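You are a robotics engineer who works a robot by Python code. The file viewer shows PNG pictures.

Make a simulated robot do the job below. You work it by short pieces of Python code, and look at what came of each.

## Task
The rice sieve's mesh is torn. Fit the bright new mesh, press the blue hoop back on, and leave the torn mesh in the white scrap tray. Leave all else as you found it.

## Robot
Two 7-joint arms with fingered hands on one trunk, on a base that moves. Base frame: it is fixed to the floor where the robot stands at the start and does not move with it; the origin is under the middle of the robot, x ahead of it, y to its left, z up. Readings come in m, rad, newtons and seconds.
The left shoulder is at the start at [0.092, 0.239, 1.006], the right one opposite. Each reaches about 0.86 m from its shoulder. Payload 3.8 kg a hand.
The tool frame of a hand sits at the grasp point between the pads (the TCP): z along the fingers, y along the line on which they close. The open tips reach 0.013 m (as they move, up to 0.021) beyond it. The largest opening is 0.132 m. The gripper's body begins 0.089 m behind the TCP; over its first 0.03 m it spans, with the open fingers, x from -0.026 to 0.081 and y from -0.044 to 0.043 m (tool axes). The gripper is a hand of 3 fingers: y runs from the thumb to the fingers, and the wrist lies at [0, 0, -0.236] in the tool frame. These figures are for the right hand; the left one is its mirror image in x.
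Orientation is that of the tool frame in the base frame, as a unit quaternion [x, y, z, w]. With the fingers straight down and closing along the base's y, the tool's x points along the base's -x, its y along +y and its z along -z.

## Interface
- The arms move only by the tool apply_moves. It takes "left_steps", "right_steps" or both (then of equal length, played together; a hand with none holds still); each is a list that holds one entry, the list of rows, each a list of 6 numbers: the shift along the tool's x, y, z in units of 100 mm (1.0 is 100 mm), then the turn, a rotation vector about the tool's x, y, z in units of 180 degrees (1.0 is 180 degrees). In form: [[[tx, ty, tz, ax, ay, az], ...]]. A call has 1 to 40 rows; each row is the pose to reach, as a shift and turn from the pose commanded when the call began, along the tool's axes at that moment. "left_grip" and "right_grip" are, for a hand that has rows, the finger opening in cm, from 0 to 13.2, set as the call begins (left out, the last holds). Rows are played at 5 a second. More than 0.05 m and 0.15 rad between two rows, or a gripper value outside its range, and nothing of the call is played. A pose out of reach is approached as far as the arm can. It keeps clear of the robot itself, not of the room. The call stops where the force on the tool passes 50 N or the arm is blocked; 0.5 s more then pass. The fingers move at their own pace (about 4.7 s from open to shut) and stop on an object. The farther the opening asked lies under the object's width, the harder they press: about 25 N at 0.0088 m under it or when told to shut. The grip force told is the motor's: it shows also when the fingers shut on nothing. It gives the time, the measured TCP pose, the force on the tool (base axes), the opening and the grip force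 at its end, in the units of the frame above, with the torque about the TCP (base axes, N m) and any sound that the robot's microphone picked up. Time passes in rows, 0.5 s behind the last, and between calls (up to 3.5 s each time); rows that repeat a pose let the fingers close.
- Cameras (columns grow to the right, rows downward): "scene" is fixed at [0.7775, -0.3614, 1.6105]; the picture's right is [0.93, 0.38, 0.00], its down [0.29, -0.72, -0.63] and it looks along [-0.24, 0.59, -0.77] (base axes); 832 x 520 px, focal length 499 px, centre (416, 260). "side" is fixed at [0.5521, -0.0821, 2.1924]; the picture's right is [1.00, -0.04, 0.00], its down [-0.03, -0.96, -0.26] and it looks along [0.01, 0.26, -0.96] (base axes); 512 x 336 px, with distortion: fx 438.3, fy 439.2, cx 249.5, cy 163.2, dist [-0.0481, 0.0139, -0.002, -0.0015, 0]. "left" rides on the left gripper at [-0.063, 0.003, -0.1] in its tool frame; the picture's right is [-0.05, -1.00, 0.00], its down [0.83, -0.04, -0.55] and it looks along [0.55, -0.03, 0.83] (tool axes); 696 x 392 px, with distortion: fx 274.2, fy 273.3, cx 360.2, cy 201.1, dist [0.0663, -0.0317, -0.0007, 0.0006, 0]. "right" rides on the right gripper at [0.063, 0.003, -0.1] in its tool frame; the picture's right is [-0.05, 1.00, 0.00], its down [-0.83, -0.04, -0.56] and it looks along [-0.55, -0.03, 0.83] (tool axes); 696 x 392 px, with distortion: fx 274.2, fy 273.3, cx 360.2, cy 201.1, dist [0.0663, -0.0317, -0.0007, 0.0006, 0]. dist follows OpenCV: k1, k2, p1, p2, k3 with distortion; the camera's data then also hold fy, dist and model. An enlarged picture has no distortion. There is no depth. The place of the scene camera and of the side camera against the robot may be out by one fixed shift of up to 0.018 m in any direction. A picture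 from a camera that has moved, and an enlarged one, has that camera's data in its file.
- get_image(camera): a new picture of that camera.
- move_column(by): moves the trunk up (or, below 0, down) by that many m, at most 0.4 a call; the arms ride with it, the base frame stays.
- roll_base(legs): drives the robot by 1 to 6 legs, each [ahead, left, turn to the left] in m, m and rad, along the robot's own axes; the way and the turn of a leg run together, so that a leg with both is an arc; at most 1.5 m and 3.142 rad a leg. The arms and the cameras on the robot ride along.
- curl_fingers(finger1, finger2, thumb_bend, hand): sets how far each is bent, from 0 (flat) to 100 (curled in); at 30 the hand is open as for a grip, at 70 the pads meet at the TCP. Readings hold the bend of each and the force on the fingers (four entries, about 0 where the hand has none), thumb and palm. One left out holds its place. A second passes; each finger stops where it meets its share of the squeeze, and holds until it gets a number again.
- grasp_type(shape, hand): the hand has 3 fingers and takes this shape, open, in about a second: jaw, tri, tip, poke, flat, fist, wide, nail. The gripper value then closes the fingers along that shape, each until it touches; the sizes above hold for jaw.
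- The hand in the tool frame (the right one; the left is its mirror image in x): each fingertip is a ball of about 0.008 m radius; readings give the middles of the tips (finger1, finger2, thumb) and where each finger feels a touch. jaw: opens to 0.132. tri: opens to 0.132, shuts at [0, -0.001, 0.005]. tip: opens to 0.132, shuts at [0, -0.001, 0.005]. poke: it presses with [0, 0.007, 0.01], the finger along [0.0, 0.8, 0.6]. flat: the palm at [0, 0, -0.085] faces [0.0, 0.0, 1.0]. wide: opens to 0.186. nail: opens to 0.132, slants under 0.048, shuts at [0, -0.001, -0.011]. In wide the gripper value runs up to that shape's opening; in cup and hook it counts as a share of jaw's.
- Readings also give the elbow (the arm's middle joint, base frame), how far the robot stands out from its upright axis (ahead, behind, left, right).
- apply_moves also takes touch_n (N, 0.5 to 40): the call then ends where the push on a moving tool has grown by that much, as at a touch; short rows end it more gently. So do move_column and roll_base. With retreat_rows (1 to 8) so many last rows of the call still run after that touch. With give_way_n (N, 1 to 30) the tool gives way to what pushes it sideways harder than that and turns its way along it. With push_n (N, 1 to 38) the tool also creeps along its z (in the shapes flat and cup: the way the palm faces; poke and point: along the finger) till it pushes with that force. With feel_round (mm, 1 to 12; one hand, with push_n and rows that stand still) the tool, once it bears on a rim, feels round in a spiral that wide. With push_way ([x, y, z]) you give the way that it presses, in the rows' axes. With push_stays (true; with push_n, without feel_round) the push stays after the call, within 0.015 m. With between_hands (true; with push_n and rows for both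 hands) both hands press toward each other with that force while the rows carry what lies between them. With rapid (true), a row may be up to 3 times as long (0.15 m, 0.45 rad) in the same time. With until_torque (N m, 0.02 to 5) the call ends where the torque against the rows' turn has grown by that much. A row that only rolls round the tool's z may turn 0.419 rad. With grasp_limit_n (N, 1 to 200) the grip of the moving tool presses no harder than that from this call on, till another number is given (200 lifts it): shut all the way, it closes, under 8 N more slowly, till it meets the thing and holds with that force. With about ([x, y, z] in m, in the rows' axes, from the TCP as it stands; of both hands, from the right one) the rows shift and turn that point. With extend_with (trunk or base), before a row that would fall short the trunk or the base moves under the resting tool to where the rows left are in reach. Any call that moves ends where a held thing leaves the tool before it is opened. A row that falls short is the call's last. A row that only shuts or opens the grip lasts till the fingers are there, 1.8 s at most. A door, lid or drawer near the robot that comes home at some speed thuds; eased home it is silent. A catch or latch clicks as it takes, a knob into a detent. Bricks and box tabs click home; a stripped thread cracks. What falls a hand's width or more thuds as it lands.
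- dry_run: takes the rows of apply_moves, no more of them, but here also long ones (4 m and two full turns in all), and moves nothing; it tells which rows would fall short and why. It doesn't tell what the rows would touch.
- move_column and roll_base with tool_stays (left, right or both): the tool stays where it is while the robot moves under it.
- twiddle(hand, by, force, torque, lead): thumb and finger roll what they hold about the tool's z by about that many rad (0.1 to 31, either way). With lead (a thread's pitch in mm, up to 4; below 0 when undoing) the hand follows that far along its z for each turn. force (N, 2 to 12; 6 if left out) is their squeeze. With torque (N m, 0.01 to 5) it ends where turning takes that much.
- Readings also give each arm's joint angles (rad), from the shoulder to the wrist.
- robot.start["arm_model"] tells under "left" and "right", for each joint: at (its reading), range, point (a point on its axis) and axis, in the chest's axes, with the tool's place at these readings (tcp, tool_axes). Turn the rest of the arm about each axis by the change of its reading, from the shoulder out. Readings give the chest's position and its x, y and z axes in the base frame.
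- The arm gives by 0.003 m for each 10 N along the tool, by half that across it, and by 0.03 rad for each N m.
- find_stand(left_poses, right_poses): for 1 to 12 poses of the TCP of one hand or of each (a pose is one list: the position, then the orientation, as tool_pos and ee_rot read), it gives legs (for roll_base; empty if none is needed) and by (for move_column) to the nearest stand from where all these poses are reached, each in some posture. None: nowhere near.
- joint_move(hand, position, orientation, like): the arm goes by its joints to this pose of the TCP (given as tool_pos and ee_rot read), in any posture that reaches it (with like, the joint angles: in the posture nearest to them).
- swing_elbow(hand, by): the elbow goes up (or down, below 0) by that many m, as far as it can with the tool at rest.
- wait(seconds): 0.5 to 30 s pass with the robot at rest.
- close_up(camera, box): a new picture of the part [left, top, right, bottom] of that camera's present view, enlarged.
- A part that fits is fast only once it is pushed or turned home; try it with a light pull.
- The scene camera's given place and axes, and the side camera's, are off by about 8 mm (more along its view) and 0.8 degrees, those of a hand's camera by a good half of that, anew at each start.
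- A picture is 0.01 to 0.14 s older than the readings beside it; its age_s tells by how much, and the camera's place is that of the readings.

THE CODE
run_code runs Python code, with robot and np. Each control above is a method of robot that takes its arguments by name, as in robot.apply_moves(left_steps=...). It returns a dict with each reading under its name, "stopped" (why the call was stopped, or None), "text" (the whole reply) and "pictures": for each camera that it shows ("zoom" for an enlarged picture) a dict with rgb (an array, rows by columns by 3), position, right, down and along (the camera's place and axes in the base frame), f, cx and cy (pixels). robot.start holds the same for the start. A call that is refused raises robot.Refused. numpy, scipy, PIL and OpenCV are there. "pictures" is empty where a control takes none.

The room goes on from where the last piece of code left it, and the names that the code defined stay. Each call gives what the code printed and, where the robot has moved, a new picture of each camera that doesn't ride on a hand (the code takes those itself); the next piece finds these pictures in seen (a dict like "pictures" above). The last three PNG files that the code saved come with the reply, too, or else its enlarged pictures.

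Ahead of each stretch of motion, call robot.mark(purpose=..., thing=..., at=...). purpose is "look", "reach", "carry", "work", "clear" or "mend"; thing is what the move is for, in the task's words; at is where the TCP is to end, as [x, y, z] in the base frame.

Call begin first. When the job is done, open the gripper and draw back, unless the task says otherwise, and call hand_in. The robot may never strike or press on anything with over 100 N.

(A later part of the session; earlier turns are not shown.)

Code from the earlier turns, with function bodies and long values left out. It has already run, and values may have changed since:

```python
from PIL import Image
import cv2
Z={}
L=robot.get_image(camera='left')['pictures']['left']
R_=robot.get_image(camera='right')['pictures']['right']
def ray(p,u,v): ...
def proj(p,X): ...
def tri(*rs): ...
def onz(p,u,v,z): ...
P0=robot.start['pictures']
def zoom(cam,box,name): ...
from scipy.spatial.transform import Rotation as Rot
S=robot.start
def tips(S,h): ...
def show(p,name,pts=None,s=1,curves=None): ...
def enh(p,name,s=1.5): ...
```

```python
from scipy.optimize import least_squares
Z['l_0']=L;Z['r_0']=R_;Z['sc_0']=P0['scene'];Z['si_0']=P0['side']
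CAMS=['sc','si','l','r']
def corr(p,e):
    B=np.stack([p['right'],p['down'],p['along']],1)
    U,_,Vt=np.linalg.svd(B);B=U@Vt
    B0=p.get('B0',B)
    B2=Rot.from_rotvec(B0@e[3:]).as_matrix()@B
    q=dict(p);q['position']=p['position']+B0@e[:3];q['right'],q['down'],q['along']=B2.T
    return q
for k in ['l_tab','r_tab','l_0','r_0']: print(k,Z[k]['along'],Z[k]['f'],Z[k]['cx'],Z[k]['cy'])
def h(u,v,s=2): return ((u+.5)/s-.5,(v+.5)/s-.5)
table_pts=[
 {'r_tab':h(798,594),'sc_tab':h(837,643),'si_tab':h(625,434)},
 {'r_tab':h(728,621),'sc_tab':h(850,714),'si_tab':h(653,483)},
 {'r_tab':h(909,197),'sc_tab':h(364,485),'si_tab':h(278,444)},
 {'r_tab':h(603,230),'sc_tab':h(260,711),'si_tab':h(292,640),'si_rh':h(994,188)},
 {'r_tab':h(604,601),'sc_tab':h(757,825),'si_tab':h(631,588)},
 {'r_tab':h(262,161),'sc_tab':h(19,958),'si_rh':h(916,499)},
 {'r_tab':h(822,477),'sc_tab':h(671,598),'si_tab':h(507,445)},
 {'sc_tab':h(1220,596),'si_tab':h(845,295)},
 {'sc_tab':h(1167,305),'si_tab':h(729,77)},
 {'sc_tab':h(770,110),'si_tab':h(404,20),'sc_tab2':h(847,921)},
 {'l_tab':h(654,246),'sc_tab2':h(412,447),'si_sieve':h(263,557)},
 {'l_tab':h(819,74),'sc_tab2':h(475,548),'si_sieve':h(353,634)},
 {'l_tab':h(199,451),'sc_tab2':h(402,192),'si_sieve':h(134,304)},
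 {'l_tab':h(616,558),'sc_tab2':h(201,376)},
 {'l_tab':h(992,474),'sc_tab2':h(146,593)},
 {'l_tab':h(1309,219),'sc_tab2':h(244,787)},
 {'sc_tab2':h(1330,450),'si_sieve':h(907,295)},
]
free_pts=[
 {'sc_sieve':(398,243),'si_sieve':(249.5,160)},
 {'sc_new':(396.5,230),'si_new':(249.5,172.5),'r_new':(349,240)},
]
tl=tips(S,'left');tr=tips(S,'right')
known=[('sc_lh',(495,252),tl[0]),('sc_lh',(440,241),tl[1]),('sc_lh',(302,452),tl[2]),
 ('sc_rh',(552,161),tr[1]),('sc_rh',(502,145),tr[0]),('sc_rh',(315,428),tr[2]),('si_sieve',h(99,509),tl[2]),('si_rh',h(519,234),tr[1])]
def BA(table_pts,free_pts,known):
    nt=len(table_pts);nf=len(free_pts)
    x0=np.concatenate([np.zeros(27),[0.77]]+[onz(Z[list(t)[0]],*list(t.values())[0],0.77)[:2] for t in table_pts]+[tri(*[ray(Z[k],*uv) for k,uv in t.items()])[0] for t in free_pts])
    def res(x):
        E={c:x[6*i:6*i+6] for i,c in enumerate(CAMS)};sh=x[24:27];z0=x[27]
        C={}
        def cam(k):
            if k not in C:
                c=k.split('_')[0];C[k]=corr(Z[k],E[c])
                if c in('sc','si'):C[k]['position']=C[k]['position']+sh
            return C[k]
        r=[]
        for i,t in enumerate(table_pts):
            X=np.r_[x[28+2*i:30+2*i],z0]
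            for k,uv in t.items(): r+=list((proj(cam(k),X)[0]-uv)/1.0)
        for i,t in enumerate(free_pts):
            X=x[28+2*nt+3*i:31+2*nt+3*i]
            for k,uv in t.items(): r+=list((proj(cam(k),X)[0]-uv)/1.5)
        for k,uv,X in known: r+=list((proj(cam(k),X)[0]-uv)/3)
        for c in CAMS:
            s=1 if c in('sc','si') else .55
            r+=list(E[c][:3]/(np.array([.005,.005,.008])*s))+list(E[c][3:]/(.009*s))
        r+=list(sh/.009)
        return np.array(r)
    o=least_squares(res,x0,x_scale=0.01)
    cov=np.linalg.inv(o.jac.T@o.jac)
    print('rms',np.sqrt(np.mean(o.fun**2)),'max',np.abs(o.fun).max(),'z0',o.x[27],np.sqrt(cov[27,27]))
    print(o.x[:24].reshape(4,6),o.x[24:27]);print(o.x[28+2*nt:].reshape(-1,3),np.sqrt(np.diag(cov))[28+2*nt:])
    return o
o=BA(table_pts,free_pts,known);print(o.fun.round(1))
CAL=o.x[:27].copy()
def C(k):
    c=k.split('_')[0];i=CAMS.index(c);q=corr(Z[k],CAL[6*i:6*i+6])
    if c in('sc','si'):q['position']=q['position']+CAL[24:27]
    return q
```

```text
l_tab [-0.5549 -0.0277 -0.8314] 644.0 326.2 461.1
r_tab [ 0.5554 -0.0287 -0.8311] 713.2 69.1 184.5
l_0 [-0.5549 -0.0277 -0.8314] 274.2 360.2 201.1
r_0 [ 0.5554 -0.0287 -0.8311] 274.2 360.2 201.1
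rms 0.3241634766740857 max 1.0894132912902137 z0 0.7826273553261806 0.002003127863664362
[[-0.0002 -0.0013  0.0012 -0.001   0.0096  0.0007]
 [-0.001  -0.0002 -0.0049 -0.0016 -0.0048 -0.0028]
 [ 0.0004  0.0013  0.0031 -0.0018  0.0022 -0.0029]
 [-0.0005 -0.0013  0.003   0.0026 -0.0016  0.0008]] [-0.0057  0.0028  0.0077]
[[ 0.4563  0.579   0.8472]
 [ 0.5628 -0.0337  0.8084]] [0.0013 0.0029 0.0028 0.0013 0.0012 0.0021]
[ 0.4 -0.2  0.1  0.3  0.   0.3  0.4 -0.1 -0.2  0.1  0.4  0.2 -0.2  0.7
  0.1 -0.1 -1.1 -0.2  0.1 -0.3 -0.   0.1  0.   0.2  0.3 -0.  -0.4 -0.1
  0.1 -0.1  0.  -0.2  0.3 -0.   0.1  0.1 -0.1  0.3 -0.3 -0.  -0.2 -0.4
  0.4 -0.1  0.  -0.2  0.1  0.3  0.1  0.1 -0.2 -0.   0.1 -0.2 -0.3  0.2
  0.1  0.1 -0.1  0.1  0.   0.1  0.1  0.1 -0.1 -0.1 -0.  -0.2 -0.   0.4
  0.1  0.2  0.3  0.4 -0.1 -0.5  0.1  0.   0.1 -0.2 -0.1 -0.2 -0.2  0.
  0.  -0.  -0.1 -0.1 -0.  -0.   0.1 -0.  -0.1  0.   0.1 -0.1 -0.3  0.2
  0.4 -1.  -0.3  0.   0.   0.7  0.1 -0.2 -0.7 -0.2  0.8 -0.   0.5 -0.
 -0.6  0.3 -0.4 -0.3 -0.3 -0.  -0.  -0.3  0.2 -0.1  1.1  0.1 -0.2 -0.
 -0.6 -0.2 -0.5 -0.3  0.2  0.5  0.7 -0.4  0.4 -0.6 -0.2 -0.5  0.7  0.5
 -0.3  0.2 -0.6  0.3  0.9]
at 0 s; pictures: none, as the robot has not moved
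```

```python
ZT=o.x[27]
def circ(c,r,n=120,a0=0,a1=2*np.pi):
    a=np.linspace(a0,a1,n);return np.array(c)+r*np.stack([np.cos(a),np.sin(a),0*a],1)
def fitc(obs,x0,fix={}):
    names=['x','y','z','r'];fr=[i for i,n in enumerate(names) if n not in fix]
    def full(x):
        v=np.array(x0,float)
        for n,a in fix.items(): v[names.index(n)]=a
        v[fr]=x;return v
    def res(x):
        v=full(x);r=[]
        for k,pts in obs.items():
            p=C(k)
            for uv in pts:
                X=onz(p,*uv,v[2]);r.append((np.linalg.norm(X[:2]-v[:2])-v[3])*1000)
        return r
    q=least_squares(res,np.array(x0)[fr]);return full(q.x),np.round(np.sqrt(np.mean(q.fun**2)),2)
top={'sc_sieve':[(400,91),(212.5,205),(588,208),(400,325.5)],'si_sieve':[h(500,84),h(264,300),h(728,293),h(500,510)],'l_sieve':[(360,151),(48,0),(640,0),(160,90),(520,100)]}
ct,e=fitc(top,[.456,.579,.87,.09]);print('top outer',ct,e)
print('top inner',fitc({'sc_sieve':[(400,96),(221,205),(579.5,208),(400,319.5)],'si_sieve':[h(500,95),h(275,300),h(717,293),h(500,500)],'l_sieve':[(360,130),(74,0),(612,0)]},ct))
fx={'x':ct[0],'y':ct[1]}
print('hoop bottom',fitc({'sc_sieve':[(400,407)],'sc_tab2':[h(805,486),h(600,430),h(1000,441)],'si_sieve':[h(505,559)]},ct,dict(fx,r=ct[3])))
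print('pan bottom',fitc({'sc_sieve':[(395,468)],'sc_tab2':[h(800,583),h(600,528),h(1000,529)],'si_sieve':[h(510,591)]},ct,dict(fx,z=ZT)))
print('ledge outer',fitc({'sc_tab2':[h(805,77),h(600,135)],'si_sieve':[h(500,137),h(288,320)],'l_tab':[h(290,172)]},ct,fx))
print('ledge inner',fitc({'sc_tab2':[h(805,96),h(555,228)],'si_sieve':[h(500,159),h(310,335),h(693,335)],'l_tab':[h(325,109)]},ct,fx))
print('mesh rim vis outer',fitc({'sc_tab2':[h(805,122)],'si_sieve':[h(500,172)],'l_tab':[h(325,109)]},ct,fx))
print('old knob base',tri(ray(C('sc_tab2'),*h(800,283)),ray(C('si_sieve'),*h(503,346))))
nm={'sc_new':[(405,74.5),(197,270),(599,255),(395,453)],'si_new':[h(500,108),h(265,352),h(734,350),h(500,594)],'r_new':[(350,39),(158,190),(543,195),(355,346)]}
cn,e=fitc(nm,[.563,-.034,.785,.08]);print('new outer',cn,e)
print('new inner',fitc({'sc_new':[(405,92),(218,270),(578.5,255),(395,432.5)],'si_new':[h(500,132),h(289,352),h(709,350),h(500,569)]},cn))
for k,w,X in [('sc_new',46,o.x[-3:]),('r_new',46,o.x[-3:]),('sc_sieve',39,o.x[-6:-3]),('sc_sieve',26,o.x[-6:-3]),('sc_sieve',46,o.x[-6:-3])]:
    p=C(k);print(k,w*((X-p['position'])@p['along'])/p['f'])
for uv in [(452,329),(556,335),(569,477),(446,470)]: print('tray',onz(C('sc_0'),*uv,ZT+.025))
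for uv in [(363,139),(528,146),(578,499),(299,483)]: print('table',onz(C('sc_0'),*uv,ZT))
show(C('sc_sieve'),'a.png',None,2,[circ(ct[:3],ct[3])])
zoom('scene',[415,130,460,165],'sc_knob');show(Z['sc_knob'],'b.png')
zoom('right',[318,205,360,240],'r_knob');show(Z['r_knob'],'c.png')
```

```text
top outer [0.4563 0.5792 0.8701 0.0873] 0.47
top inner (array([0.4564, 0.5786, 0.8705, 0.0832]), np.float64(0.28))
hoop bottom (array([0.4563, 0.5792, 0.8224, 0.0873]), np.float64(0.26))
pan bottom (array([0.4563, 0.5792, 0.7826, 0.085 ]), np.float64(0.31))
ledge outer (array([0.4563, 0.5792, 0.8371, 0.083 ]), np.float64(1.12))
ledge inner (array([0.4563, 0.5792, 0.8376, 0.0736]), np.float64(0.35))
mesh rim vis outer (array([0.4563, 0.5792, 0.8279, 0.0736]), np.float64(0.74))
old knob base (array([0.456 , 0.579 , 0.8249]), [0.0001, 0.0001])
new outer [ 0.5627 -0.0342  0.7884  0.0784] 0.38
new inner (array([ 0.5626, -0.0345,  0.7886,  0.0705]), np.float64(0.44))
sc_new 0.017653214637265633
r_new 0.018042018468099223
sc_sieve 0.018351087188768257
sc_sieve 0.012234058125845505
sc_sieve 0.021644872068803583
tray [0.656  0.1281 0.8076]
tray [0.8408 0.1889 0.8076]
tray [ 0.9118 -0.0553  0.8076]
tray [ 0.7313 -0.1167  0.8076]
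table [0.2356 0.6131 0.7826]
table [0.6542 0.7528 0.7826]
table [ 0.9354 -0.0734  0.7826]
table [ 0.521  -0.2147  0.7826]
at 0 s; pictures: a.png, b.png, c.png
```

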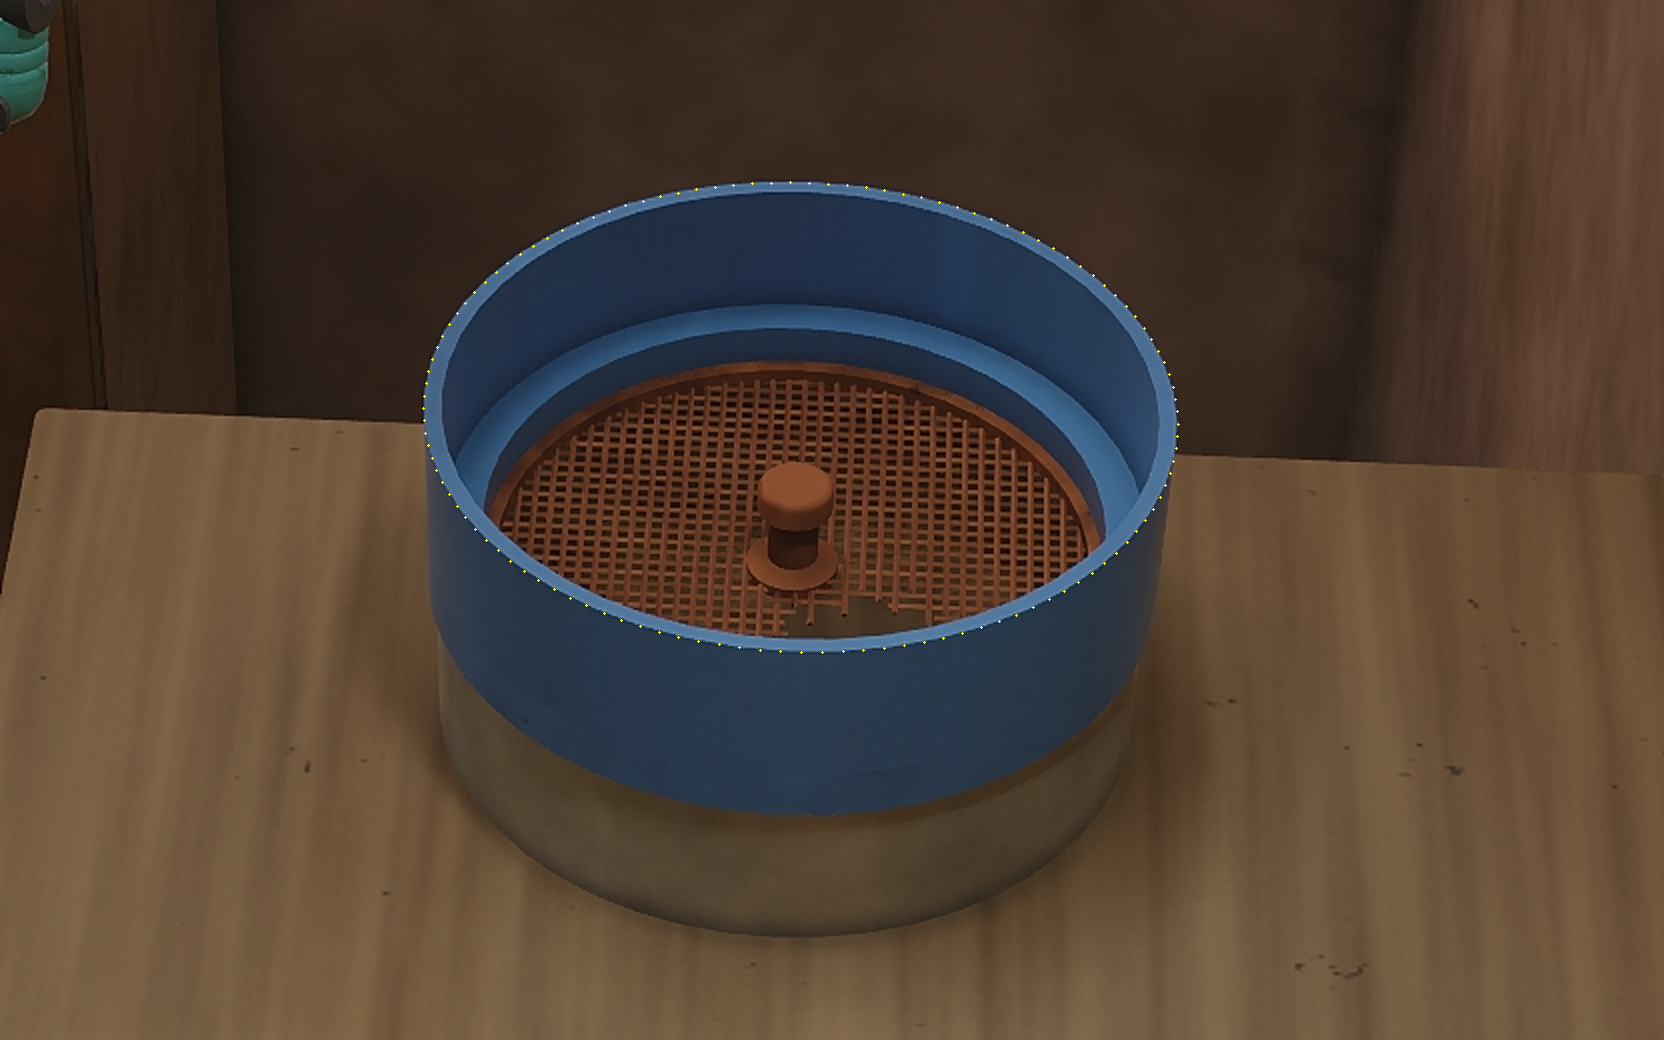

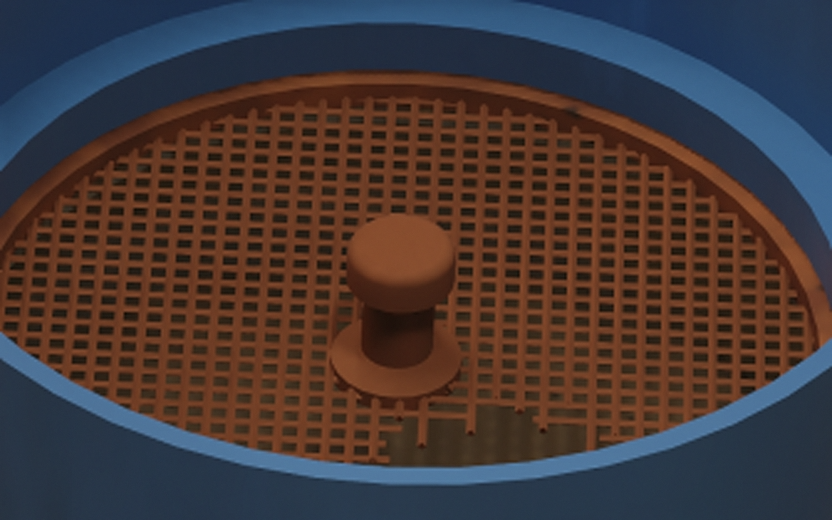

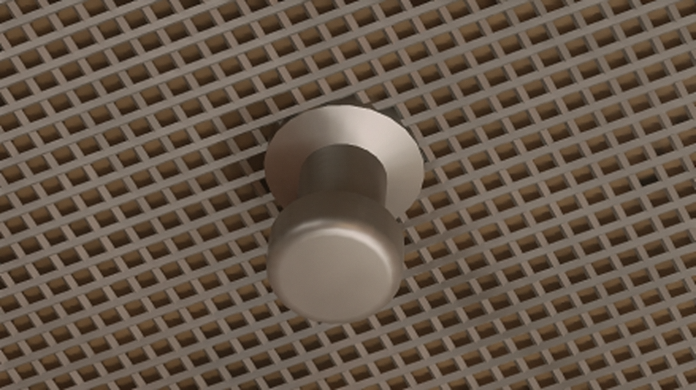

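```python
def onx(p,u,v,x):
    o_,d=ray(p,u,v);return o_+d*(x-o_[0])/d[0]
pl=np.array(S['left_tool_pos'])
for n,uv,dx in [('th PIP',(338,297),.012),('th DIP',(325,398),.011),('th tip',(302,452),0),('th base',(335,152),0),('f PIP',(498,141),.0116+.011),('f DIP',(511,206),.0116+.010),('f tip',(495,252),.0116)]:
    print(n,onx(C('sc_lh'),*uv,pl[0]+dx)-pl)
def Rdown(yaw):  # tool z down, tool y at heading yaw+90deg
    return Rot.from_euler('z',yaw)*Rot.from_quat([0,1,0,0])
def pose(p,R): return [float(a) for a in p]+[float(a) for a in R.as_quat()]
SC=np.array([.4563,.5792]);NM=np.array([.5627,-.0342]);TR=np.array([.785,.036])
for yaw in [0.33,0.8,1.3,1.9]:
    r=robot.find_stand(left_poses=[pose([*SC,.84],Rdown(.33)),pose([*SC,.95],Rdown(.33))],right_poses=[pose([*SC,.84],Rdown(yaw)),pose([*SC,.92],Rdown(yaw)),pose([*TR,.81],Rdown(yaw-.5)),pose([*NM,.80],Rdown(yaw-.5))])
    print(yaw,r['text'])
zoom('side',[0,130,260,336],'si_rob');show(Z['si_rob'],'a.png',None,2)
for uv in [(284,390),(272,417),(251,450),(236,477)]: print('foot',onz(C('sc_0'),*uv,0.02))
```

```text
th PIP [ 0.012  -0.0596  0.0513]
th DIP [ 0.011  -0.0733  0.0196]
th tip [ 0.     -0.0736 -0.005 ]
th base [ 0.     -0.0309  0.0872]
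f PIP [0.0226 0.0555 0.0527]
f DIP [0.0216 0.0681 0.0203]
f tip [ 0.0116  0.0742 -0.0043]
0.33 legs: [[0.0, 0.3, 0.0], [0.0, 0.0, 0.524]]
by: -0.1
0.8 legs: [[0.0, 0.3, 0.0], [0.0, 0.0, 0.524]]
by: -0.1
1.3 legs: [[0.0, 0.3, 0.0], [0.0, 0.0, 0.524]]
by: -0.1
1.9 legs: [[0.0, 0.3, 0.0], [0.0, 0.0, 0.524]]
by: -0.1
foot [0.0936 0.1574 0.02  ]
foot [0.1067 0.061  0.02  ]
foot [ 0.1032 -0.0554  0.02  ]
foot [ 0.1066 -0.1412  0.02  ]
at 0 s; pictures: scene, side, a.png
```

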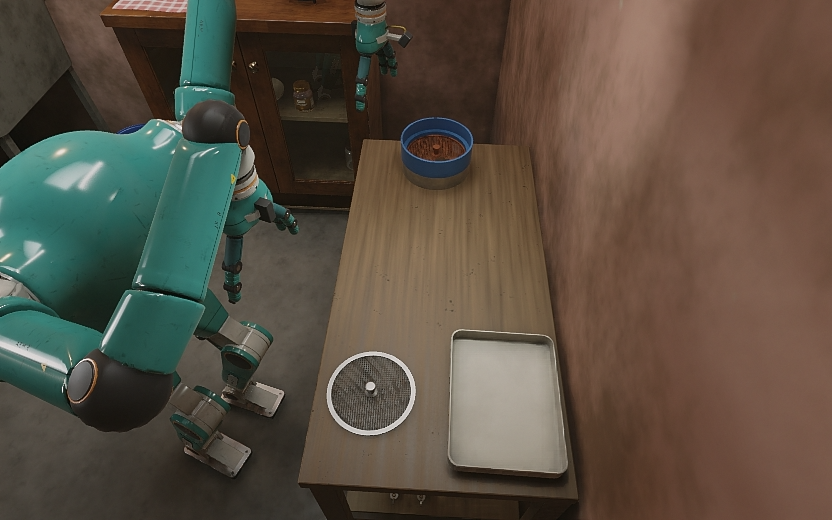

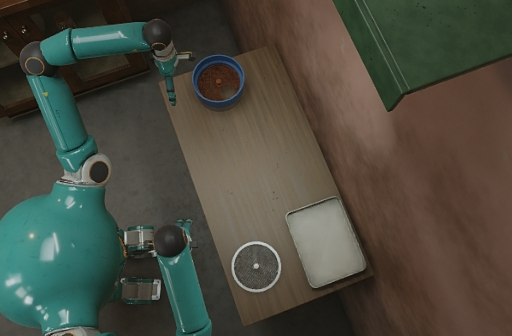

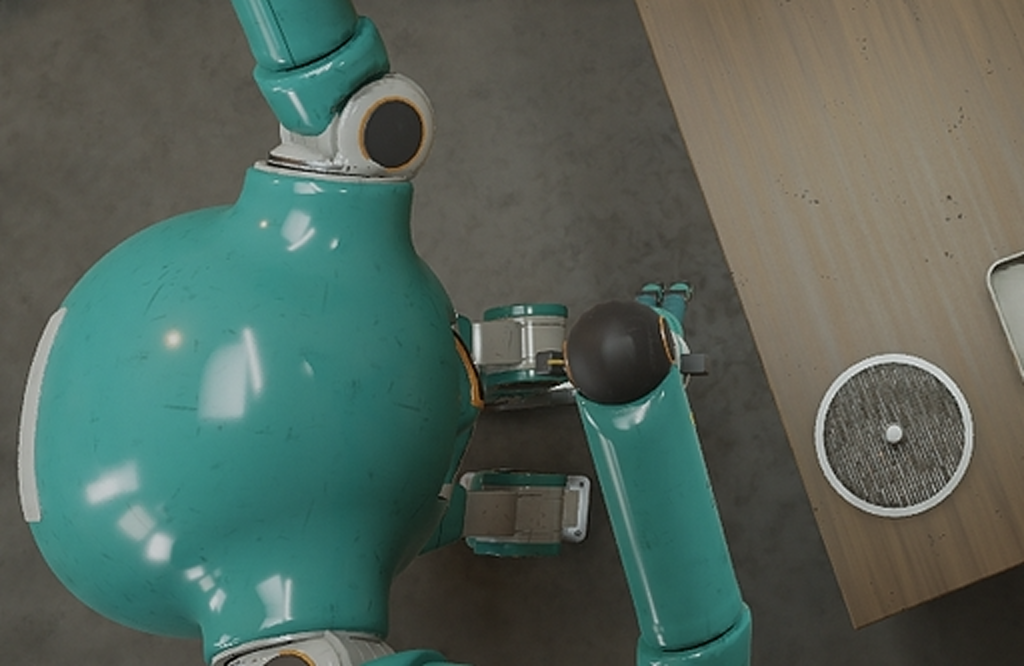

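```python
for uv in [(275,205),(350,208)]: print('cab foot',onz(C('sc_0'),*uv,0.0))
for uv in [(3,118),(148,72)]: print('cab foot side',onz(C('si_0'),*uv,0.0))
AM=S['arm_model']
def fk(hand,q):
    m=AM[hand];R=np.eye(3);t=np.zeros(3);pts=[];axs=[]
    for i in range(7):
        a=np.array(m['axis'][i]);p=np.array(m['point'][i]);a=a/np.linalg.norm(a)
        pts.append(R@p+t);axs.append(R@a)
        Ri=Rot.from_rotvec(a*(q[i]-m['at'][i])).as_matrix()
        t=t+R@(p-Ri@p);R=R@Ri
    return R@np.array(m['tcp'])+t,R@np.array(m['tool_axes']).T,np.array(pts),np.array(axs)
cp=np.array(S['chest position']);cA=np.array(S['chest axes']).T
for hd in ['left','right']:
    p,R,pts,_=fk(hd,S[hd+'_joint angles']);print(cp+cA@p,S[hd+'_tool_pos']);print(cp+pts@cA.T)
def ik(hand,p,R,q0,cp,cA,it=60):
    rg=np.array(AM[hand]['range']);mid=rg.mean(1);hw=(rg[:,1]-rg[:,0])/2
    pc=cA.T@(np.array(p)-cp);Rc=cA.T@R.as_matrix();q=np.array(q0,float)
    for k in range(it):
        P,Rm,pts,axs=fk(hand,q)
        e=np.r_[pc-P,.3*Rot.from_matrix(Rc@Rm.T).as_rotvec()]
        J=np.vstack([np.cross(axs,P-pts).T,.3*axs.T])
        Ji=J.T@np.linalg.inv(J@J.T+1e-4*np.eye(6))
        g=-((q-mid)/hw)**5*0.15 if k<it-8 else np.zeros(7)
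        dq=Ji@e+(np.eye(7)-np.linalg.pinv(J)@J)@g
        dq*=min(1,.3/max(1e-9,np.abs(dq).max()));q=np.clip(q+dq,rg[:,0],rg[:,1])
    P,Rm,pts,axs=fk(hand,q)
    return q,np.linalg.norm(e),np.min(np.minimum(q-rg[:,0],rg[:,1]-q)),cp+pts@cA.T
def stand(x,y,th):
    Rz=Rot.from_euler('z',th).as_matrix();return np.array([x,y,0])+Rz@cp,Rz@cA
for st in [(0,.3,.4),(0.0,.3,.52),(.02,.3,.45)]:
    c2,A2=stand(*st);print('stand',st)
    for n,p,yaws in [('sieve',[*SC,.84],[.3,.8,1.3,1.9]),('sieveup',[*SC,.92],[.8]),('tray',[*TR,.81],[0,.4,.8]),('new',[*NM,.80],[0,.4,.8])]:
        for yw in yaws:
            q,e,m,pts=ik('right',p,Rdown(yw),S['right_joint angles'],c2,A2);print(' R',n,yw,round(e,4),round(m,2),q.round(2),pts[3].round(2))
    for n,p,yaws in [('sieve',[*SC,.84],[-.6,0,.4,.8,1.3]),('sieveup',[*SC,.95],[.4]),('park',[.36,.78,.95],[.4,.8])]:
        for yw in yaws:
            q,e,m,pts=ik('left',p,Rdown(yw),S['left_joint angles'],c2,A2);print(' L',n,yw,round(e,4),round(m,2),q.round(2),pts[3].round(2))
```

```text
cab foot [-0.4277  0.9297  0.    ]
cab foot [-0.1012  1.0421  0.    ]
cab foot side [-0.7761  0.8147  0.    ]
cab foot side [0.0101 1.0587 0.    ]
[0.3332 0.5115 1.0192] [0.3333, 0.51, 1.0179]
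[[0.0698 0.1749 1.0067]
 [0.0921 0.2402 1.0071]
 [0.0676 0.305  1.0745]
 [0.0388 0.4628 1.2359]
 [0.1317 0.4926 1.2565]
 [0.3333 0.5118 1.2555]
 [0.3332 0.5117 1.2005]]
[0.372  0.011  1.0202] [0.3725, 0.01, 1.0196]
[[ 0.0698 -0.1729  1.0067]
 [ 0.0996 -0.2317  1.0274]
 [ 0.1911 -0.2475  1.0542]
 [ 0.4053 -0.2582  1.1306]
 [ 0.4131 -0.171   1.1786]
 [ 0.372   0.0111  1.2566]
 [ 0.372   0.011   1.2015]]
stand (0, 0.3, 0.4)
 R sieve 0.3 0.0 0.44 [ 2.25  0.48 -1.39  1.28  1.73 -1.57 -0.18] [0.46 0.28 1.07]
 R sieve 0.8 0.0 0.44 [ 2.25  0.48 -1.39  1.28  1.73 -1.57 -0.68] [0.46 0.28 1.07]
 R sieve 1.3 0.0 0.44 [ 2.25  0.48 -1.38  1.28  1.73 -1.57 -1.18] [0.46 0.28 1.07]
 R sieve 1.9 0.0 0.43 [ 2.25  0.48 -1.38  1.28  1.72 -1.57 -1.78] [0.46 0.28 1.07]
 R sieveup 0.8 0.0 0.33 [ 2.39  0.49 -1.36  1.2   1.84 -1.67 -0.73] [0.45 0.28 1.12]
 R tray 0 0.0 0.38 [ 1.83  1.27 -1.14  0.61  1.56 -1.62 -1.4 ] [0.49 0.01 1.03]
 R tray 0.4 0.0 0.38 [ 1.83  1.26 -1.13  0.61  1.56 -1.63 -1.8 ] [0.49 0.01 1.03]
 R tray 0.8 0.0 0.38 [ 1.83  1.26 -1.12  0.61  1.55 -1.63 -2.2 ] [0.49 0.01 1.03]
 R new 0 0.0 0.42 [ 1.4   2.14 -1.19  1.88  1.92 -1.19 -1.04] [ 0.31 -0.15  1.14]
 R new 0.4 0.0 0.42 [ 1.39  2.14 -1.18  1.88  1.92 -1.19 -1.45] [ 0.31 -0.15  1.14]
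 R new 0.8 0.0 0.42 [ 1.4   2.14 -1.18  1.88  1.92 -1.19 -1.85] [ 0.31 -0.15  1.14]
 L sieve -0.6 0.1462 0.0 [-0.74  2.57  1.42  1.56 -1.21  1.36 -1.48] [0.13 0.8  1.13]
 L sieve 0 0.1462 0.0 [-0.74  2.57  1.42  1.56 -1.21  1.36 -0.88] [0.13 0.8  1.13]
 L sieve 0.4 0.1462 0.0 [-0.74  2.57  1.42  1.56 -1.21  1.36 -0.48] [0.13 0.8  1.13]
 L sieve 0.8 0.1462 0.0 [-0.74  2.57  1.42  1.56 -1.21  1.36 -0.08] [0.13 0.8  1.13]
 L sieve 1.3 0.1462 0.0 [-0.74  2.57  1.42  1.56 -1.21  1.36  0.42] [0.13 0.8  1.13]
 L sieveup 0.4 0.1422 0.0 [-0.55  2.57  1.44  1.43 -1.05  1.55 -0.56] [0.12 0.79 1.17]
 L park 0.4 0.0 0.13 [-0.25  2.44  0.92  1.53 -0.96  1.5  -1.02] [0.06 0.8  1.19]
 L park 0.8 0.0 0.13 [-0.25  2.44  0.92  1.53 -0.96  1.5  -0.62] [0.06 0.8  1.19]
stand (0.0, 0.3, 0.52)
 R sieve 0.3 0.0 0.46 [ 2.23  0.67 -1.4   1.45  1.74 -1.55 -0.08] [0.49 0.28 1.08]
 R sieve 0.8 0.0 0.46 [ 2.23  0.67 -1.4   1.45  1.74 -1.55 -0.58] [0.49 0.28 1.08]
 R sieve 1.3 0.0 0.45 [ 2.22  0.67 -1.4   1.45  1.74 -1.55 -1.08] [0.49 0.28 1.08]
 R sieve 1.9 0.0 0.45 [ 2.22  0.67 -1.39  1.45  1.73 -1.56 -1.68] [0.49 0.28 1.08]
 R sieveup 0.8 0.0 0.35 [ 2.36  0.68 -1.38  1.38  1.86 -1.66 -0.62] [0.48 0.28 1.12]
 R tray 0 0.0 0.42 [ 1.66  1.51 -1.08  0.81  1.66 -1.59 -1.34] [ 0.49 -0.    1.04]
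 R tray 0.4 0.0 0.41 [ 1.65  1.51 -1.06  0.8   1.65 -1.6  -1.74] [ 0.49 -0.    1.04]
 R tray 0.8 0.0 0.41 [ 1.64  1.5  -1.04  0.8   1.64 -1.6  -2.14] [ 0.49 -0.    1.04]
 R new 0 0.0 0.25 [ 1.56  2.32 -1.46  1.93  1.95 -1.14 -1.12] [ 0.3  -0.13  1.15]
 R new 0.4 0.0 0.25 [ 1.57  2.32 -1.46  1.93  1.94 -1.14 -1.51] [ 0.3  -0.13  1.15]
 R new 0.8 0.0 0.25 [ 1.59  2.32 -1.48  1.93  1.93 -1.15 -1.91] [ 0.3  -0.13  1.15]
 L sieve -0.6 0.2225 0.0 [-0.74  2.57  1.45  1.52 -1.21  1.36 -1.51] [0.07 0.81 1.13]
 L sieve 0 0.2225 0.0 [-0.74  2.57  1.45  1.52 -1.21  1.36 -0.91] [0.07 0.81 1.13]
 L sieve 0.4 0.2225 0.0 [-0.74  2.57  1.45  1.52 -1.21  1.36 -0.51] [0.07 0.81 1.13]
 L sieve 0.8 0.2225 0.0 [-0.74  2.57  1.45  1.52 -1.21  1.36 -0.11] [0.07 0.81 1.13]
 L sieve 1.3 0.2225 0.0 [-0.74  2.57  1.45  1.52 -1.21  1.36  0.39] [0.07 0.81 1.13]
 L sieveup 0.4 0.2159 0.0 [-0.55  2.57  1.46  1.38 -1.04  1.53 -0.6 ] [0.06 0.8  1.17]
 L park 0.4 0.0151 0.0 [-0.45  2.57  1.17  1.37 -1.    1.55 -1.05] [0.05 0.8  1.18]
 L park 0.8 0.0153 0.0 [-0.45  2.57  1.17  1.37 -1.    1.55 -0.65] [0.05 0.8  1.18]
stand (0.02, 0.3, 0.45)
 R sieve 0.3 0.0 0.46 [ 2.25  0.55 -1.39  1.41  1.74 -1.55 -0.08] [0.49 0.28 1.08]
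 R sieve 0.8 0.0 0.45 [ 2.25  0.55 -1.39  1.41  1.74 -1.55 -0.58] [0.49 0.28 1.08]
 R sieve 1.3 0.0 0.45 [ 2.25  0.55 -1.39  1.41  1.74 -1.55 -1.07] [0.49 0.28 1.08]
 R sieve 1.9 0.0 0.45 [ 2.24  0.55 -1.38  1.41  1.73 -1.56 -1.67] [0.49 0.28 1.07]
 R sieveup 0.8 0.0 0.35 [ 2.39  0.57 -1.36  1.33  1.85 -1.66 -0.62] [0.48 0.28 1.12]
 R tray 0 0.0 0.42 [ 1.71  1.48 -1.12  0.91  1.66 -1.59 -1.26] [ 0.49 -0.03  1.04]
 R tray 0.4 0.0 0.42 [ 1.7   1.48 -1.11  0.91  1.65 -1.59 -1.66] [ 0.49 -0.03  1.04]
 R tray 0.8 0.0 0.41 [ 1.7   1.47 -1.09  0.91  1.64 -1.6  -2.06] [ 0.49 -0.03  1.04]
 R new 0 0.0 0.3 [ 1.52  2.27 -1.36  1.98  1.92 -1.14 -1.05] [ 0.31 -0.15  1.15]
 R new 0.4 0.0 0.3 [ 1.52  2.27 -1.36  1.98  1.92 -1.15 -1.45] [ 0.31 -0.15  1.15]
 R new 0.8 0.0 0.3 [ 1.53  2.27 -1.37  1.98  1.92 -1.15 -1.85] [ 0.31 -0.15  1.15]
 L sieve -0.6 0.1544 0.0 [-0.73  2.57  1.44  1.61 -1.21  1.36 -1.46] [0.12 0.81 1.13]
 L sieve 0 0.1544 0.0 [-0.73  2.57  1.43  1.61 -1.21  1.36 -0.86] [0.12 0.81 1.13]
 L sieve 0.4 0.1544 0.0 [-0.73  2.57  1.43  1.61 -1.21  1.36 -0.46] [0.12 0.81 1.13]
 L sieve 0.8 0.1544 0.0 [-0.73  2.57  1.43  1.61 -1.21  1.36 -0.06] [0.12 0.81 1.13]
 L sieve 1.3 0.1544 0.0 [-0.73  2.57  1.43  1.61 -1.21  1.36  0.44] [0.12 0.81 1.13]
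 L sieveup 0.4 0.1485 0.0 [-0.54  2.57  1.45  1.48 -1.04  1.54 -0.55] [0.11 0.79 1.17]
 L park 0.4 0.0 0.11 [-0.26  2.45  0.96  1.55 -0.97  1.5  -1.02] [0.06 0.8  1.19]
 L park 0.8 0.0 0.11 [-0.26  2.45  0.95  1.55 -0.96  1.5  -0.62] [0.06 0.8  1.19]
at 0 s; pictures: none, as the robot has not moved
```

```python
from scipy.spatial.transform import Slerp
CMD={hd:(np.array(S[hd+'_tool_pos']),Rot.from_quat(S[hd+'_ee_rot'])) for hd in ['left','right']}
def rows_from(p0,R0,poses):
    return [[float(a) for a in np.r_[R0.inv().apply(np.array(p)-p0)*10,(R0.inv()*R).as_rotvec()/np.pi]] for p,R in poses]
def line(a,b,n):
    sl=Slerp([0,1],Rot.concatenate([a[1],b[1]]))
    return [(np.array(a[0])+(np.array(b[0])-a[0])*s,sl(s)) for s in np.arange(1,n+1)/n]
def hoopgrip(phi,lean,z,c=SC):
    e=np.array([np.cos(phi),np.sin(phi),0]);t=np.array([-np.sin(phi),np.cos(phi),0])
    R=Rot.from_rotvec(t*lean)*Rdown(phi-np.pi/2)
    return np.r_[c,z]+e*.085-R.apply([0,0,.006]),R
st=(.02,.28,.42);Rs=Rot.from_euler('z',st[2])
def eq(P): return Rs.inv().apply(P[0]-np.array([st[0],st[1],0])),Rs.inv()*P[1]
c2,A2=stand(*st)
for ph in [95,110,125,140]:
    G=hoopgrip(np.radians(ph),np.radians(7),.853);U=(G[0]+[0,0,.07],G[1])
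    print(ph,G[0],G[1].apply([0,0,1]))
    ps=line(CMD['left'],eq(U),12)+line(eq(U),eq(G),3)
    print(robot.dry_run(left_steps=[rows_from(*CMD['left'],ps)])['text'])
    for P in [G,U,(G[0]+[-.07,.2,.07],G[1])]:
        for q0 in [S['left_joint angles'],[1.7,1.5,1.1,1.3,-1.66,1.59,1]]:
            q,e,m,pts=ik('left',*P,q0,c2,A2);print('   ',round(e,4),round(m,2),q.round(2),pts[3].round(2))
```

```text
95 [0.4488 0.6646 0.859 ] [ 0.0106 -0.1214 -0.9925]
every row is in reach
left fingertips at the last pose, as now bent (base frame): [[0.583, 0.242, 0.845], [0.561, 0.25, 0.845], [0.524, 0.107, 0.864]]
    0.044 0.0 [-0.67  2.57  1.26  1.46 -1.01  1.33 -1.17] [0.14 0.78 1.14]
    0.0 0.45 [ 2.07  1.2  -1.29  1.65 -1.31  1.55 -0.97] [0.17 0.81 1.07]
    0.0455 0.0 [-0.56  2.57  1.28  1.37 -0.95  1.48 -1.19] [0.13 0.77 1.16]
    0.0 0.37 [ 2.26  1.2  -1.35  1.58 -1.2   1.64 -0.99] [0.17 0.8  1.12]
    0.0 0.1 [-0.46  2.47  0.89  1.09 -0.83  1.54 -1.76] [0.1  0.79 1.16]
    0.0 0.23 [ 2.1   1.48 -1.27  1.31 -1.27  1.78 -1.54] [0.09 0.84 1.1 ]
110 [0.427  0.6598 0.859 ] [ 0.0417 -0.1145 -0.9925]
every row is in reach
left fingertips at the last pose, as now bent (base frame): [[0.543, 0.254, 0.845], [0.519, 0.255, 0.845], [0.521, 0.107, 0.864]]
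    0.01 0.0 [-0.59  2.57  1.17  1.6  -1.01  1.25 -0.86] [0.13 0.78 1.15]
    0.0 0.47 [ 2.03  1.26 -1.24  1.79 -1.33  1.53 -0.64] [0.15 0.82 1.07]
    0.0099 0.0 [-0.47  2.57  1.2   1.52 -0.93  1.4  -0.88] [0.12 0.77 1.17]
    0.0 0.39 [ 2.22  1.27 -1.3   1.71 -1.21  1.62 -0.67] [0.15 0.82 1.11]
    0.0 0.19 [-0.31  2.37  0.78  1.27 -0.85  1.48 -1.45] [0.06 0.8  1.17]
    0.0 0.26 [ 2.03  1.57 -1.19  1.45 -1.26  1.75 -1.23] [0.06 0.85 1.09]
125 [0.4071 0.6494 0.859 ] [ 0.0699 -0.0998 -0.9925]
every row is in reach
left fingertips at the last pose, as now bent (base frame): [[0.502, 0.254, 0.845], [0.478, 0.25, 0.845], [0.518, 0.107, 0.864]]
    0.0 0.03 [-0.51  2.54  1.12  1.74 -1.04  1.19 -0.52] [0.12 0.78 1.16]
    0.0 0.49 [ 2.    1.31 -1.2   1.91 -1.36  1.52 -0.3 ] [0.14 0.83 1.07]
    0.0 0.03 [-0.39  2.53  1.15  1.66 -0.94  1.35 -0.55] [0.11 0.77 1.18]
    0.0 0.4 [ 2.2   1.32 -1.25  1.84 -1.23  1.61 -0.33] [0.14 0.82 1.11]
    0.0 0.27 [-0.15  2.3   0.66  1.44 -0.88  1.43 -1.12] [0.03 0.8  1.17]
    0.0 0.28 [ 1.92  1.65 -1.07  1.59 -1.26  1.73 -0.92] [0.03 0.85 1.09]
140 [0.3906 0.6343 0.859 ] [ 0.0934 -0.0783 -0.9925]
every row is in reach
left fingertips at the last pose, as now bent (base frame): [[0.462, 0.244, 0.845], [0.44, 0.234, 0.845], [0.515, 0.106, 0.864]]
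    0.0 0.06 [-0.47  2.51  1.11  1.86 -1.09  1.15 -0.16] [0.11 0.78 1.17]
    0.0 0.49 [ 1.99  1.33 -1.18  2.02 -1.39  1.51  0.05] [0.13 0.83 1.07]
    0.0 0.06 [-0.34  2.5   1.13  1.78 -0.97  1.31 -0.21] [0.1  0.77 1.19]
    0.0 0.41 [ 2.2   1.35 -1.22  1.95 -1.24  1.6   0.02] [0.13 0.83 1.11]
    0.0 0.33 [ 0.03  2.24  0.54  1.59 -0.92  1.39 -0.78] [0.   0.81 1.18]
    0.0 0.31 [ 1.8   1.71 -0.93  1.72 -1.26  1.7  -0.59] [0.01 0.85 1.09]
at 0 s; pictures: scene, side
```

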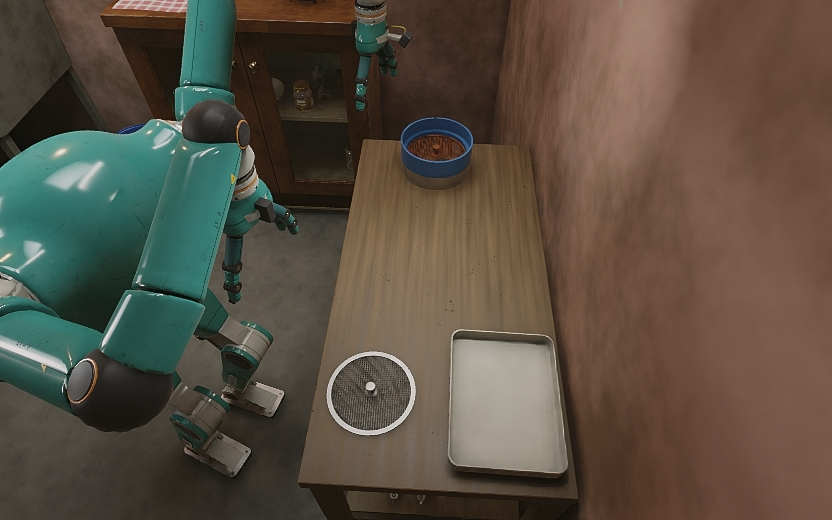

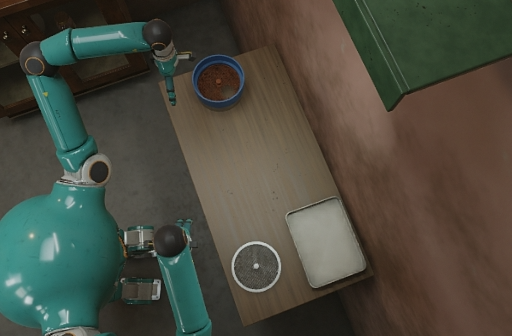

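```python
PHI=np.radians(122);LEAN=np.radians(7)
G=hoopgrip(PHI,LEAN,.854)
robot.mark(purpose='reach',thing='blue hoop',at=[float(a) for a in G[0]])
r=robot.roll_base(legs=[[0.075,0.272,0.42]]);print(r['text'])
```

```text
t: 2.8
left_tool_pos: [0.1095, 0.8829, 1.0177]
left_ee_rot: [-0.211, 0.978, -0.001, 0.0]
left_contact_force: [-0.1, 0.0, -0.3]
left_torque: [-0.04, -0.01, -0.04]
left_gripper_width: 0.1319
left_finger_force: 0.0
left_shape: jaw
left_bend: [30.0, 30.0, 30.0]
left_finger forces: [0.1, 0.0, 0.1, 0.0, 0.1, 0.0]
left_fingertips: [[-0.0116, 0.0742, 0.0051], [0.0114, 0.0736, 0.0042], [0.0001, -0.0749, 0.0039]]
left_joint angles: [1.176, 2.553, -0.689, 1.765, -0.78, 1.566, -1.667]
left_elbow: [-0.1381, 0.716, 1.2363]
right_tool_pos: [0.3498, 0.4411, 1.0189]
right_ee_rot: [-0.209, 0.978, -0.001, 0.0]
right_contact_force: [-0.7, -0.5, -0.2]
right_torque: [0.0, 0.02, 0.01]
right_gripper_width: 0.1319
right_finger_force: 0.1
right_shape: jaw
right_bend: [30.0, 30.0, 30.0]
right_finger forces: [0.0, 0.0, 0.0, 0.0, 0.0, 0.0]
right_fingertips: [[0.0118, 0.074, 0.0045], [-0.0117, 0.0749, 0.0053], [-0.0002, -0.0752, 0.0038]]
right_joint angles: [2.349, 0.682, -0.901, 1.805, 1.993, -1.967, 0.225]
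right_elbow: [0.4939, 0.2097, 1.1321]
trunk travel left (down, up): [-0.315, 0.166]
robot x, y, heading: [0.016, 0.2774, 0.426]
stands out: [0.473, 0.286, 0.595, 0.322]
chest position: [0.0642, 0.3027, 1.0165]
chest axes: [[0.7769, 0.3494, -0.5238], [-0.4109, 0.9117, -0.0013], [0.4771, 0.2162, 0.8518]]
at 3 s; pictures: scene, side
```

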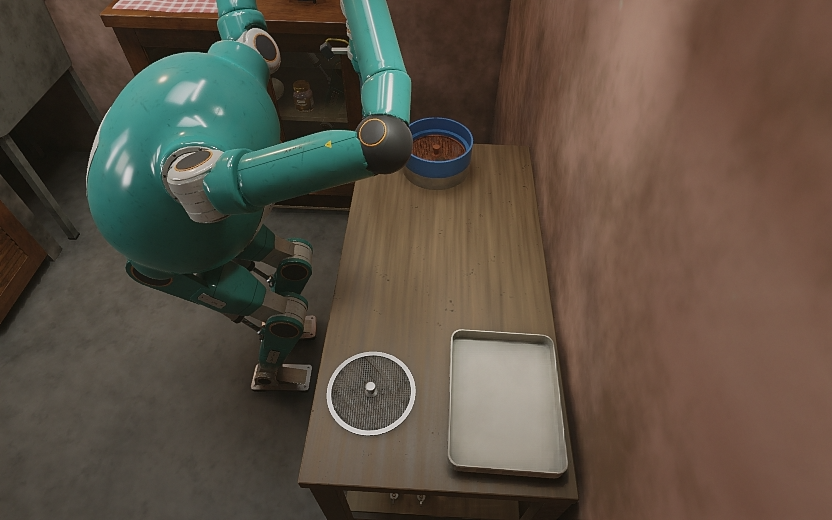

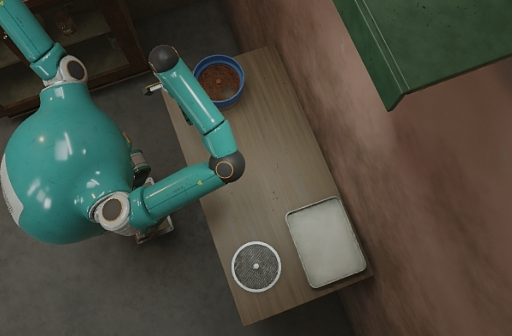

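```python
last=r
def meas(hd,r=None):
    r=r or last;return np.array(r[hd+'_tool_pos']),Rot.from_quat(r[hd+'_ee_rot'])
CMD={hd:meas(hd) for hd in ['left','right']}
def brief(r,hands=('left','right')):
    print('t',r['t'],'stopped:',r['stopped'],'chest',r['chest position'])
    for hd in hands:
        p,R=meas(hd,r)
        print(hd,'pos',p,'err',p-CMD[hd][0],'roterr',(R*CMD[hd][1].inv()).as_rotvec().round(3),'F',r[hd+'_contact_force'],'T',r[hd+'_torque'],'w',r[hd+'_gripper_width'],'gf',r[hd+'_finger_force'],r[hd+'_finger forces'])
        print('    tips',r[hd+'_fingertips'],'q',r[hd+'_joint angles'],'elbow',r[hd+'_elbow'])
    base=set(S.keys())
    for ln in r['text'].split('\n'):
        if ln.split(':')[0] not in base: print('   >',ln)
def path(wps,v=0.035,w=0.10,n=None,blend=0.03):
    """rounded polyline through the poses, eased at both ends"""
    P=np.array([a[0] for a in wps]);Rs_=Rot.concatenate([a[1] for a in wps])
    seg=np.maximum(np.linalg.norm(np.diff(P,axis=0),axis=1),np.array([(Rs_[i].inv()*Rs_[i+1]).magnitude() for i in range(len(P)-1)])*v/w)+1e-6
    s=np.r_[0,np.cumsum(seg)];Ltot=s[-1]
    rv=(Rs_[0].inv()*Rs_).as_rotvec();Y=np.hstack([P,rv])
    def at(x): return np.array([np.interp(x,s,Y[:,j]) for j in range(6)]).T
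    if n is None: n=max(3,int(np.ceil(Ltot/v))+2)
    vel=np.minimum(1,np.minimum(np.arange(n)+1,n-np.arange(n))/3);u=np.cumsum(vel)/vel.sum()*Ltot
    out=[]
    for x in u:
        b=max(0,min(blend,x,Ltot-x));y=at(np.linspace(x-b,x+b,21)).mean(0)
        out.append((y[:3],Rs_[0]*Rot.from_rotvec(y[3:])))
    return out
def steps(**pl):
    n=max(len(v) for v in pl.values() if v)
    return {hd+'_steps':[rows_from(*CMD[hd],v+[v[-1]]*(n-len(v)))] for hd,v in pl.items() if v}
def dry(left=None,right=None): print(robot.dry_run(**steps(left=left,right=right))['text'])
def go(left=None,right=None,**kw):
    global last
    last=r=robot.apply_moves(**steps(left=left,right=right),**kw)
    hs=[]
    for hd,v in (('left',left),('right',right)):
        if v: CMD[hd]=(np.array(v[-1][0]),v[-1][1]);hs.append(hd)
    brief(r,hs)
    return r
def snap(cam,name):
    Z[name]=robot.get_image(camera=cam)['pictures'][cam];return Z[name]
def up(P,dz,dx=0,dy=0): return (P[0]+np.array([dx,dy,dz]),P[1])
snap('right','r_1');show(C('r_1'),'a.png',[[*SC,.8472]],2,[circ(ct[:3],ct[3])])
U=up(G,.05)
pl_=path([CMD['left'],up(G,.09,-.01,.01),U]);print(len(pl_));dry(left=pl_+line(U,G,3))
```

```text
14
every row is in reach
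left fingertips at the last pose, as now bent (base frame): [[0.382, 0.718, 0.846], [0.362, 0.705, 0.846], [0.45, 0.586, 0.865]]
at 3 s; pictures: scene, side, a.png
```

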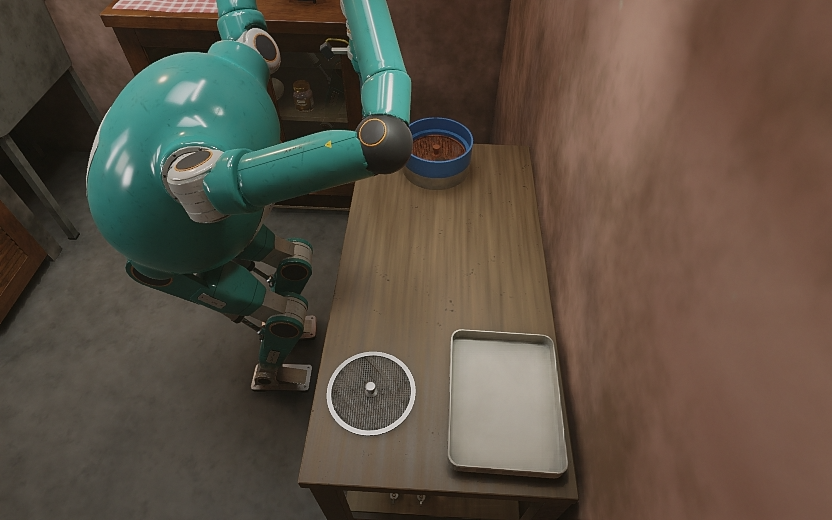

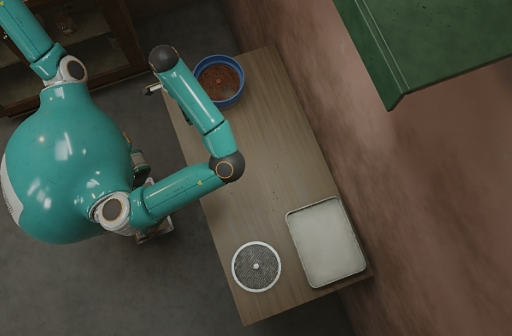

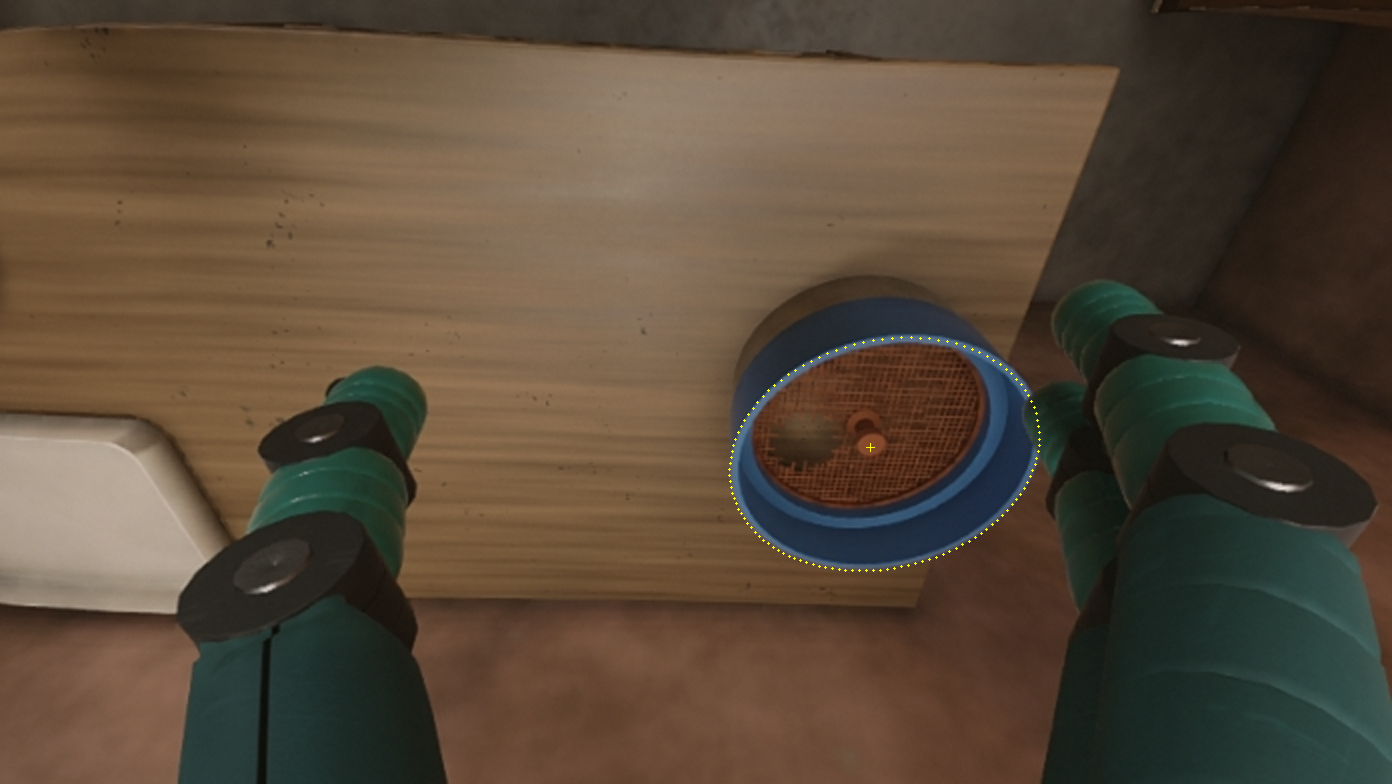

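```python
RW=(np.array([.42,.435,.95]),Rdown(.5))
pr_=path([CMD['right'],RW],n=len(pl_)+2)
pl_=path([CMD['left'],up(G,.09,-.01,.01),U],n=len(pr_))
robot.mark(purpose='reach',thing='blue hoop',at=[float(a) for a in G[0]])
r=go(left=pl_,right=pr_,left_grip=3.0,right_grip=4.0)
snap('left','l_2');snap('right','r_2')
show(C('l_2'),'a.png',[[*SC,.8472]],2,[circ(ct[:3],ct[3])]);show(C('r_2'),'b.png',[[*SC,.8472]],2,[circ(ct[:3],ct[3])])
```

```text
t 7.1 stopped: None chest [0.0636, 0.2993, 1.0162]
left pos [0.4108 0.649  0.9109] err [-0.0001 -0.0029  0.0009] roterr [ 0.002 -0.002 -0.002] F [0.4, 0.6, 0.0] T [0.01, -0.03, 0.01] w 0.0319 gf 0.0 [0.1, 0.0, 0.0, 0.1, 0.0, 0.0]
    tips [[-0.0116, 0.0234, 0.0043], [0.0123, 0.0232, 0.0047], [0.0001, -0.0234, 0.004]] q [-0.422, 2.557, 1.126, 1.644, -0.946, 1.307, -0.634] elbow [0.111, 0.7658, 1.1803]
right pos [0.4214 0.4343 0.9505] err [ 0.0014 -0.0007  0.0005] roterr [ 0.004  0.001 -0.003] F [-0.3, 0.5, 0.0] T [-0.03, 0.04, 0.0] w 0.0402 gf 0.1 [0.0, 0.0, 0.0, 0.0, 0.0, 0.1]
    tips [[0.011, 0.0277, 0.0053], [-0.0122, 0.0281, 0.0049], [0.0002, -0.0295, 0.0036]] q [2.342, 0.871, -1.199, 1.833, 1.934, -1.726, -0.112] elbow [0.506, 0.1506, 1.1313]
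   > left joints allow a turn about the tool's z of: [2.443, -3.491]
   > right joints allow a turn about the tool's z of: [3.316, -2.967]
at 7 s; pictures: scene, side, a.png, b.png
```

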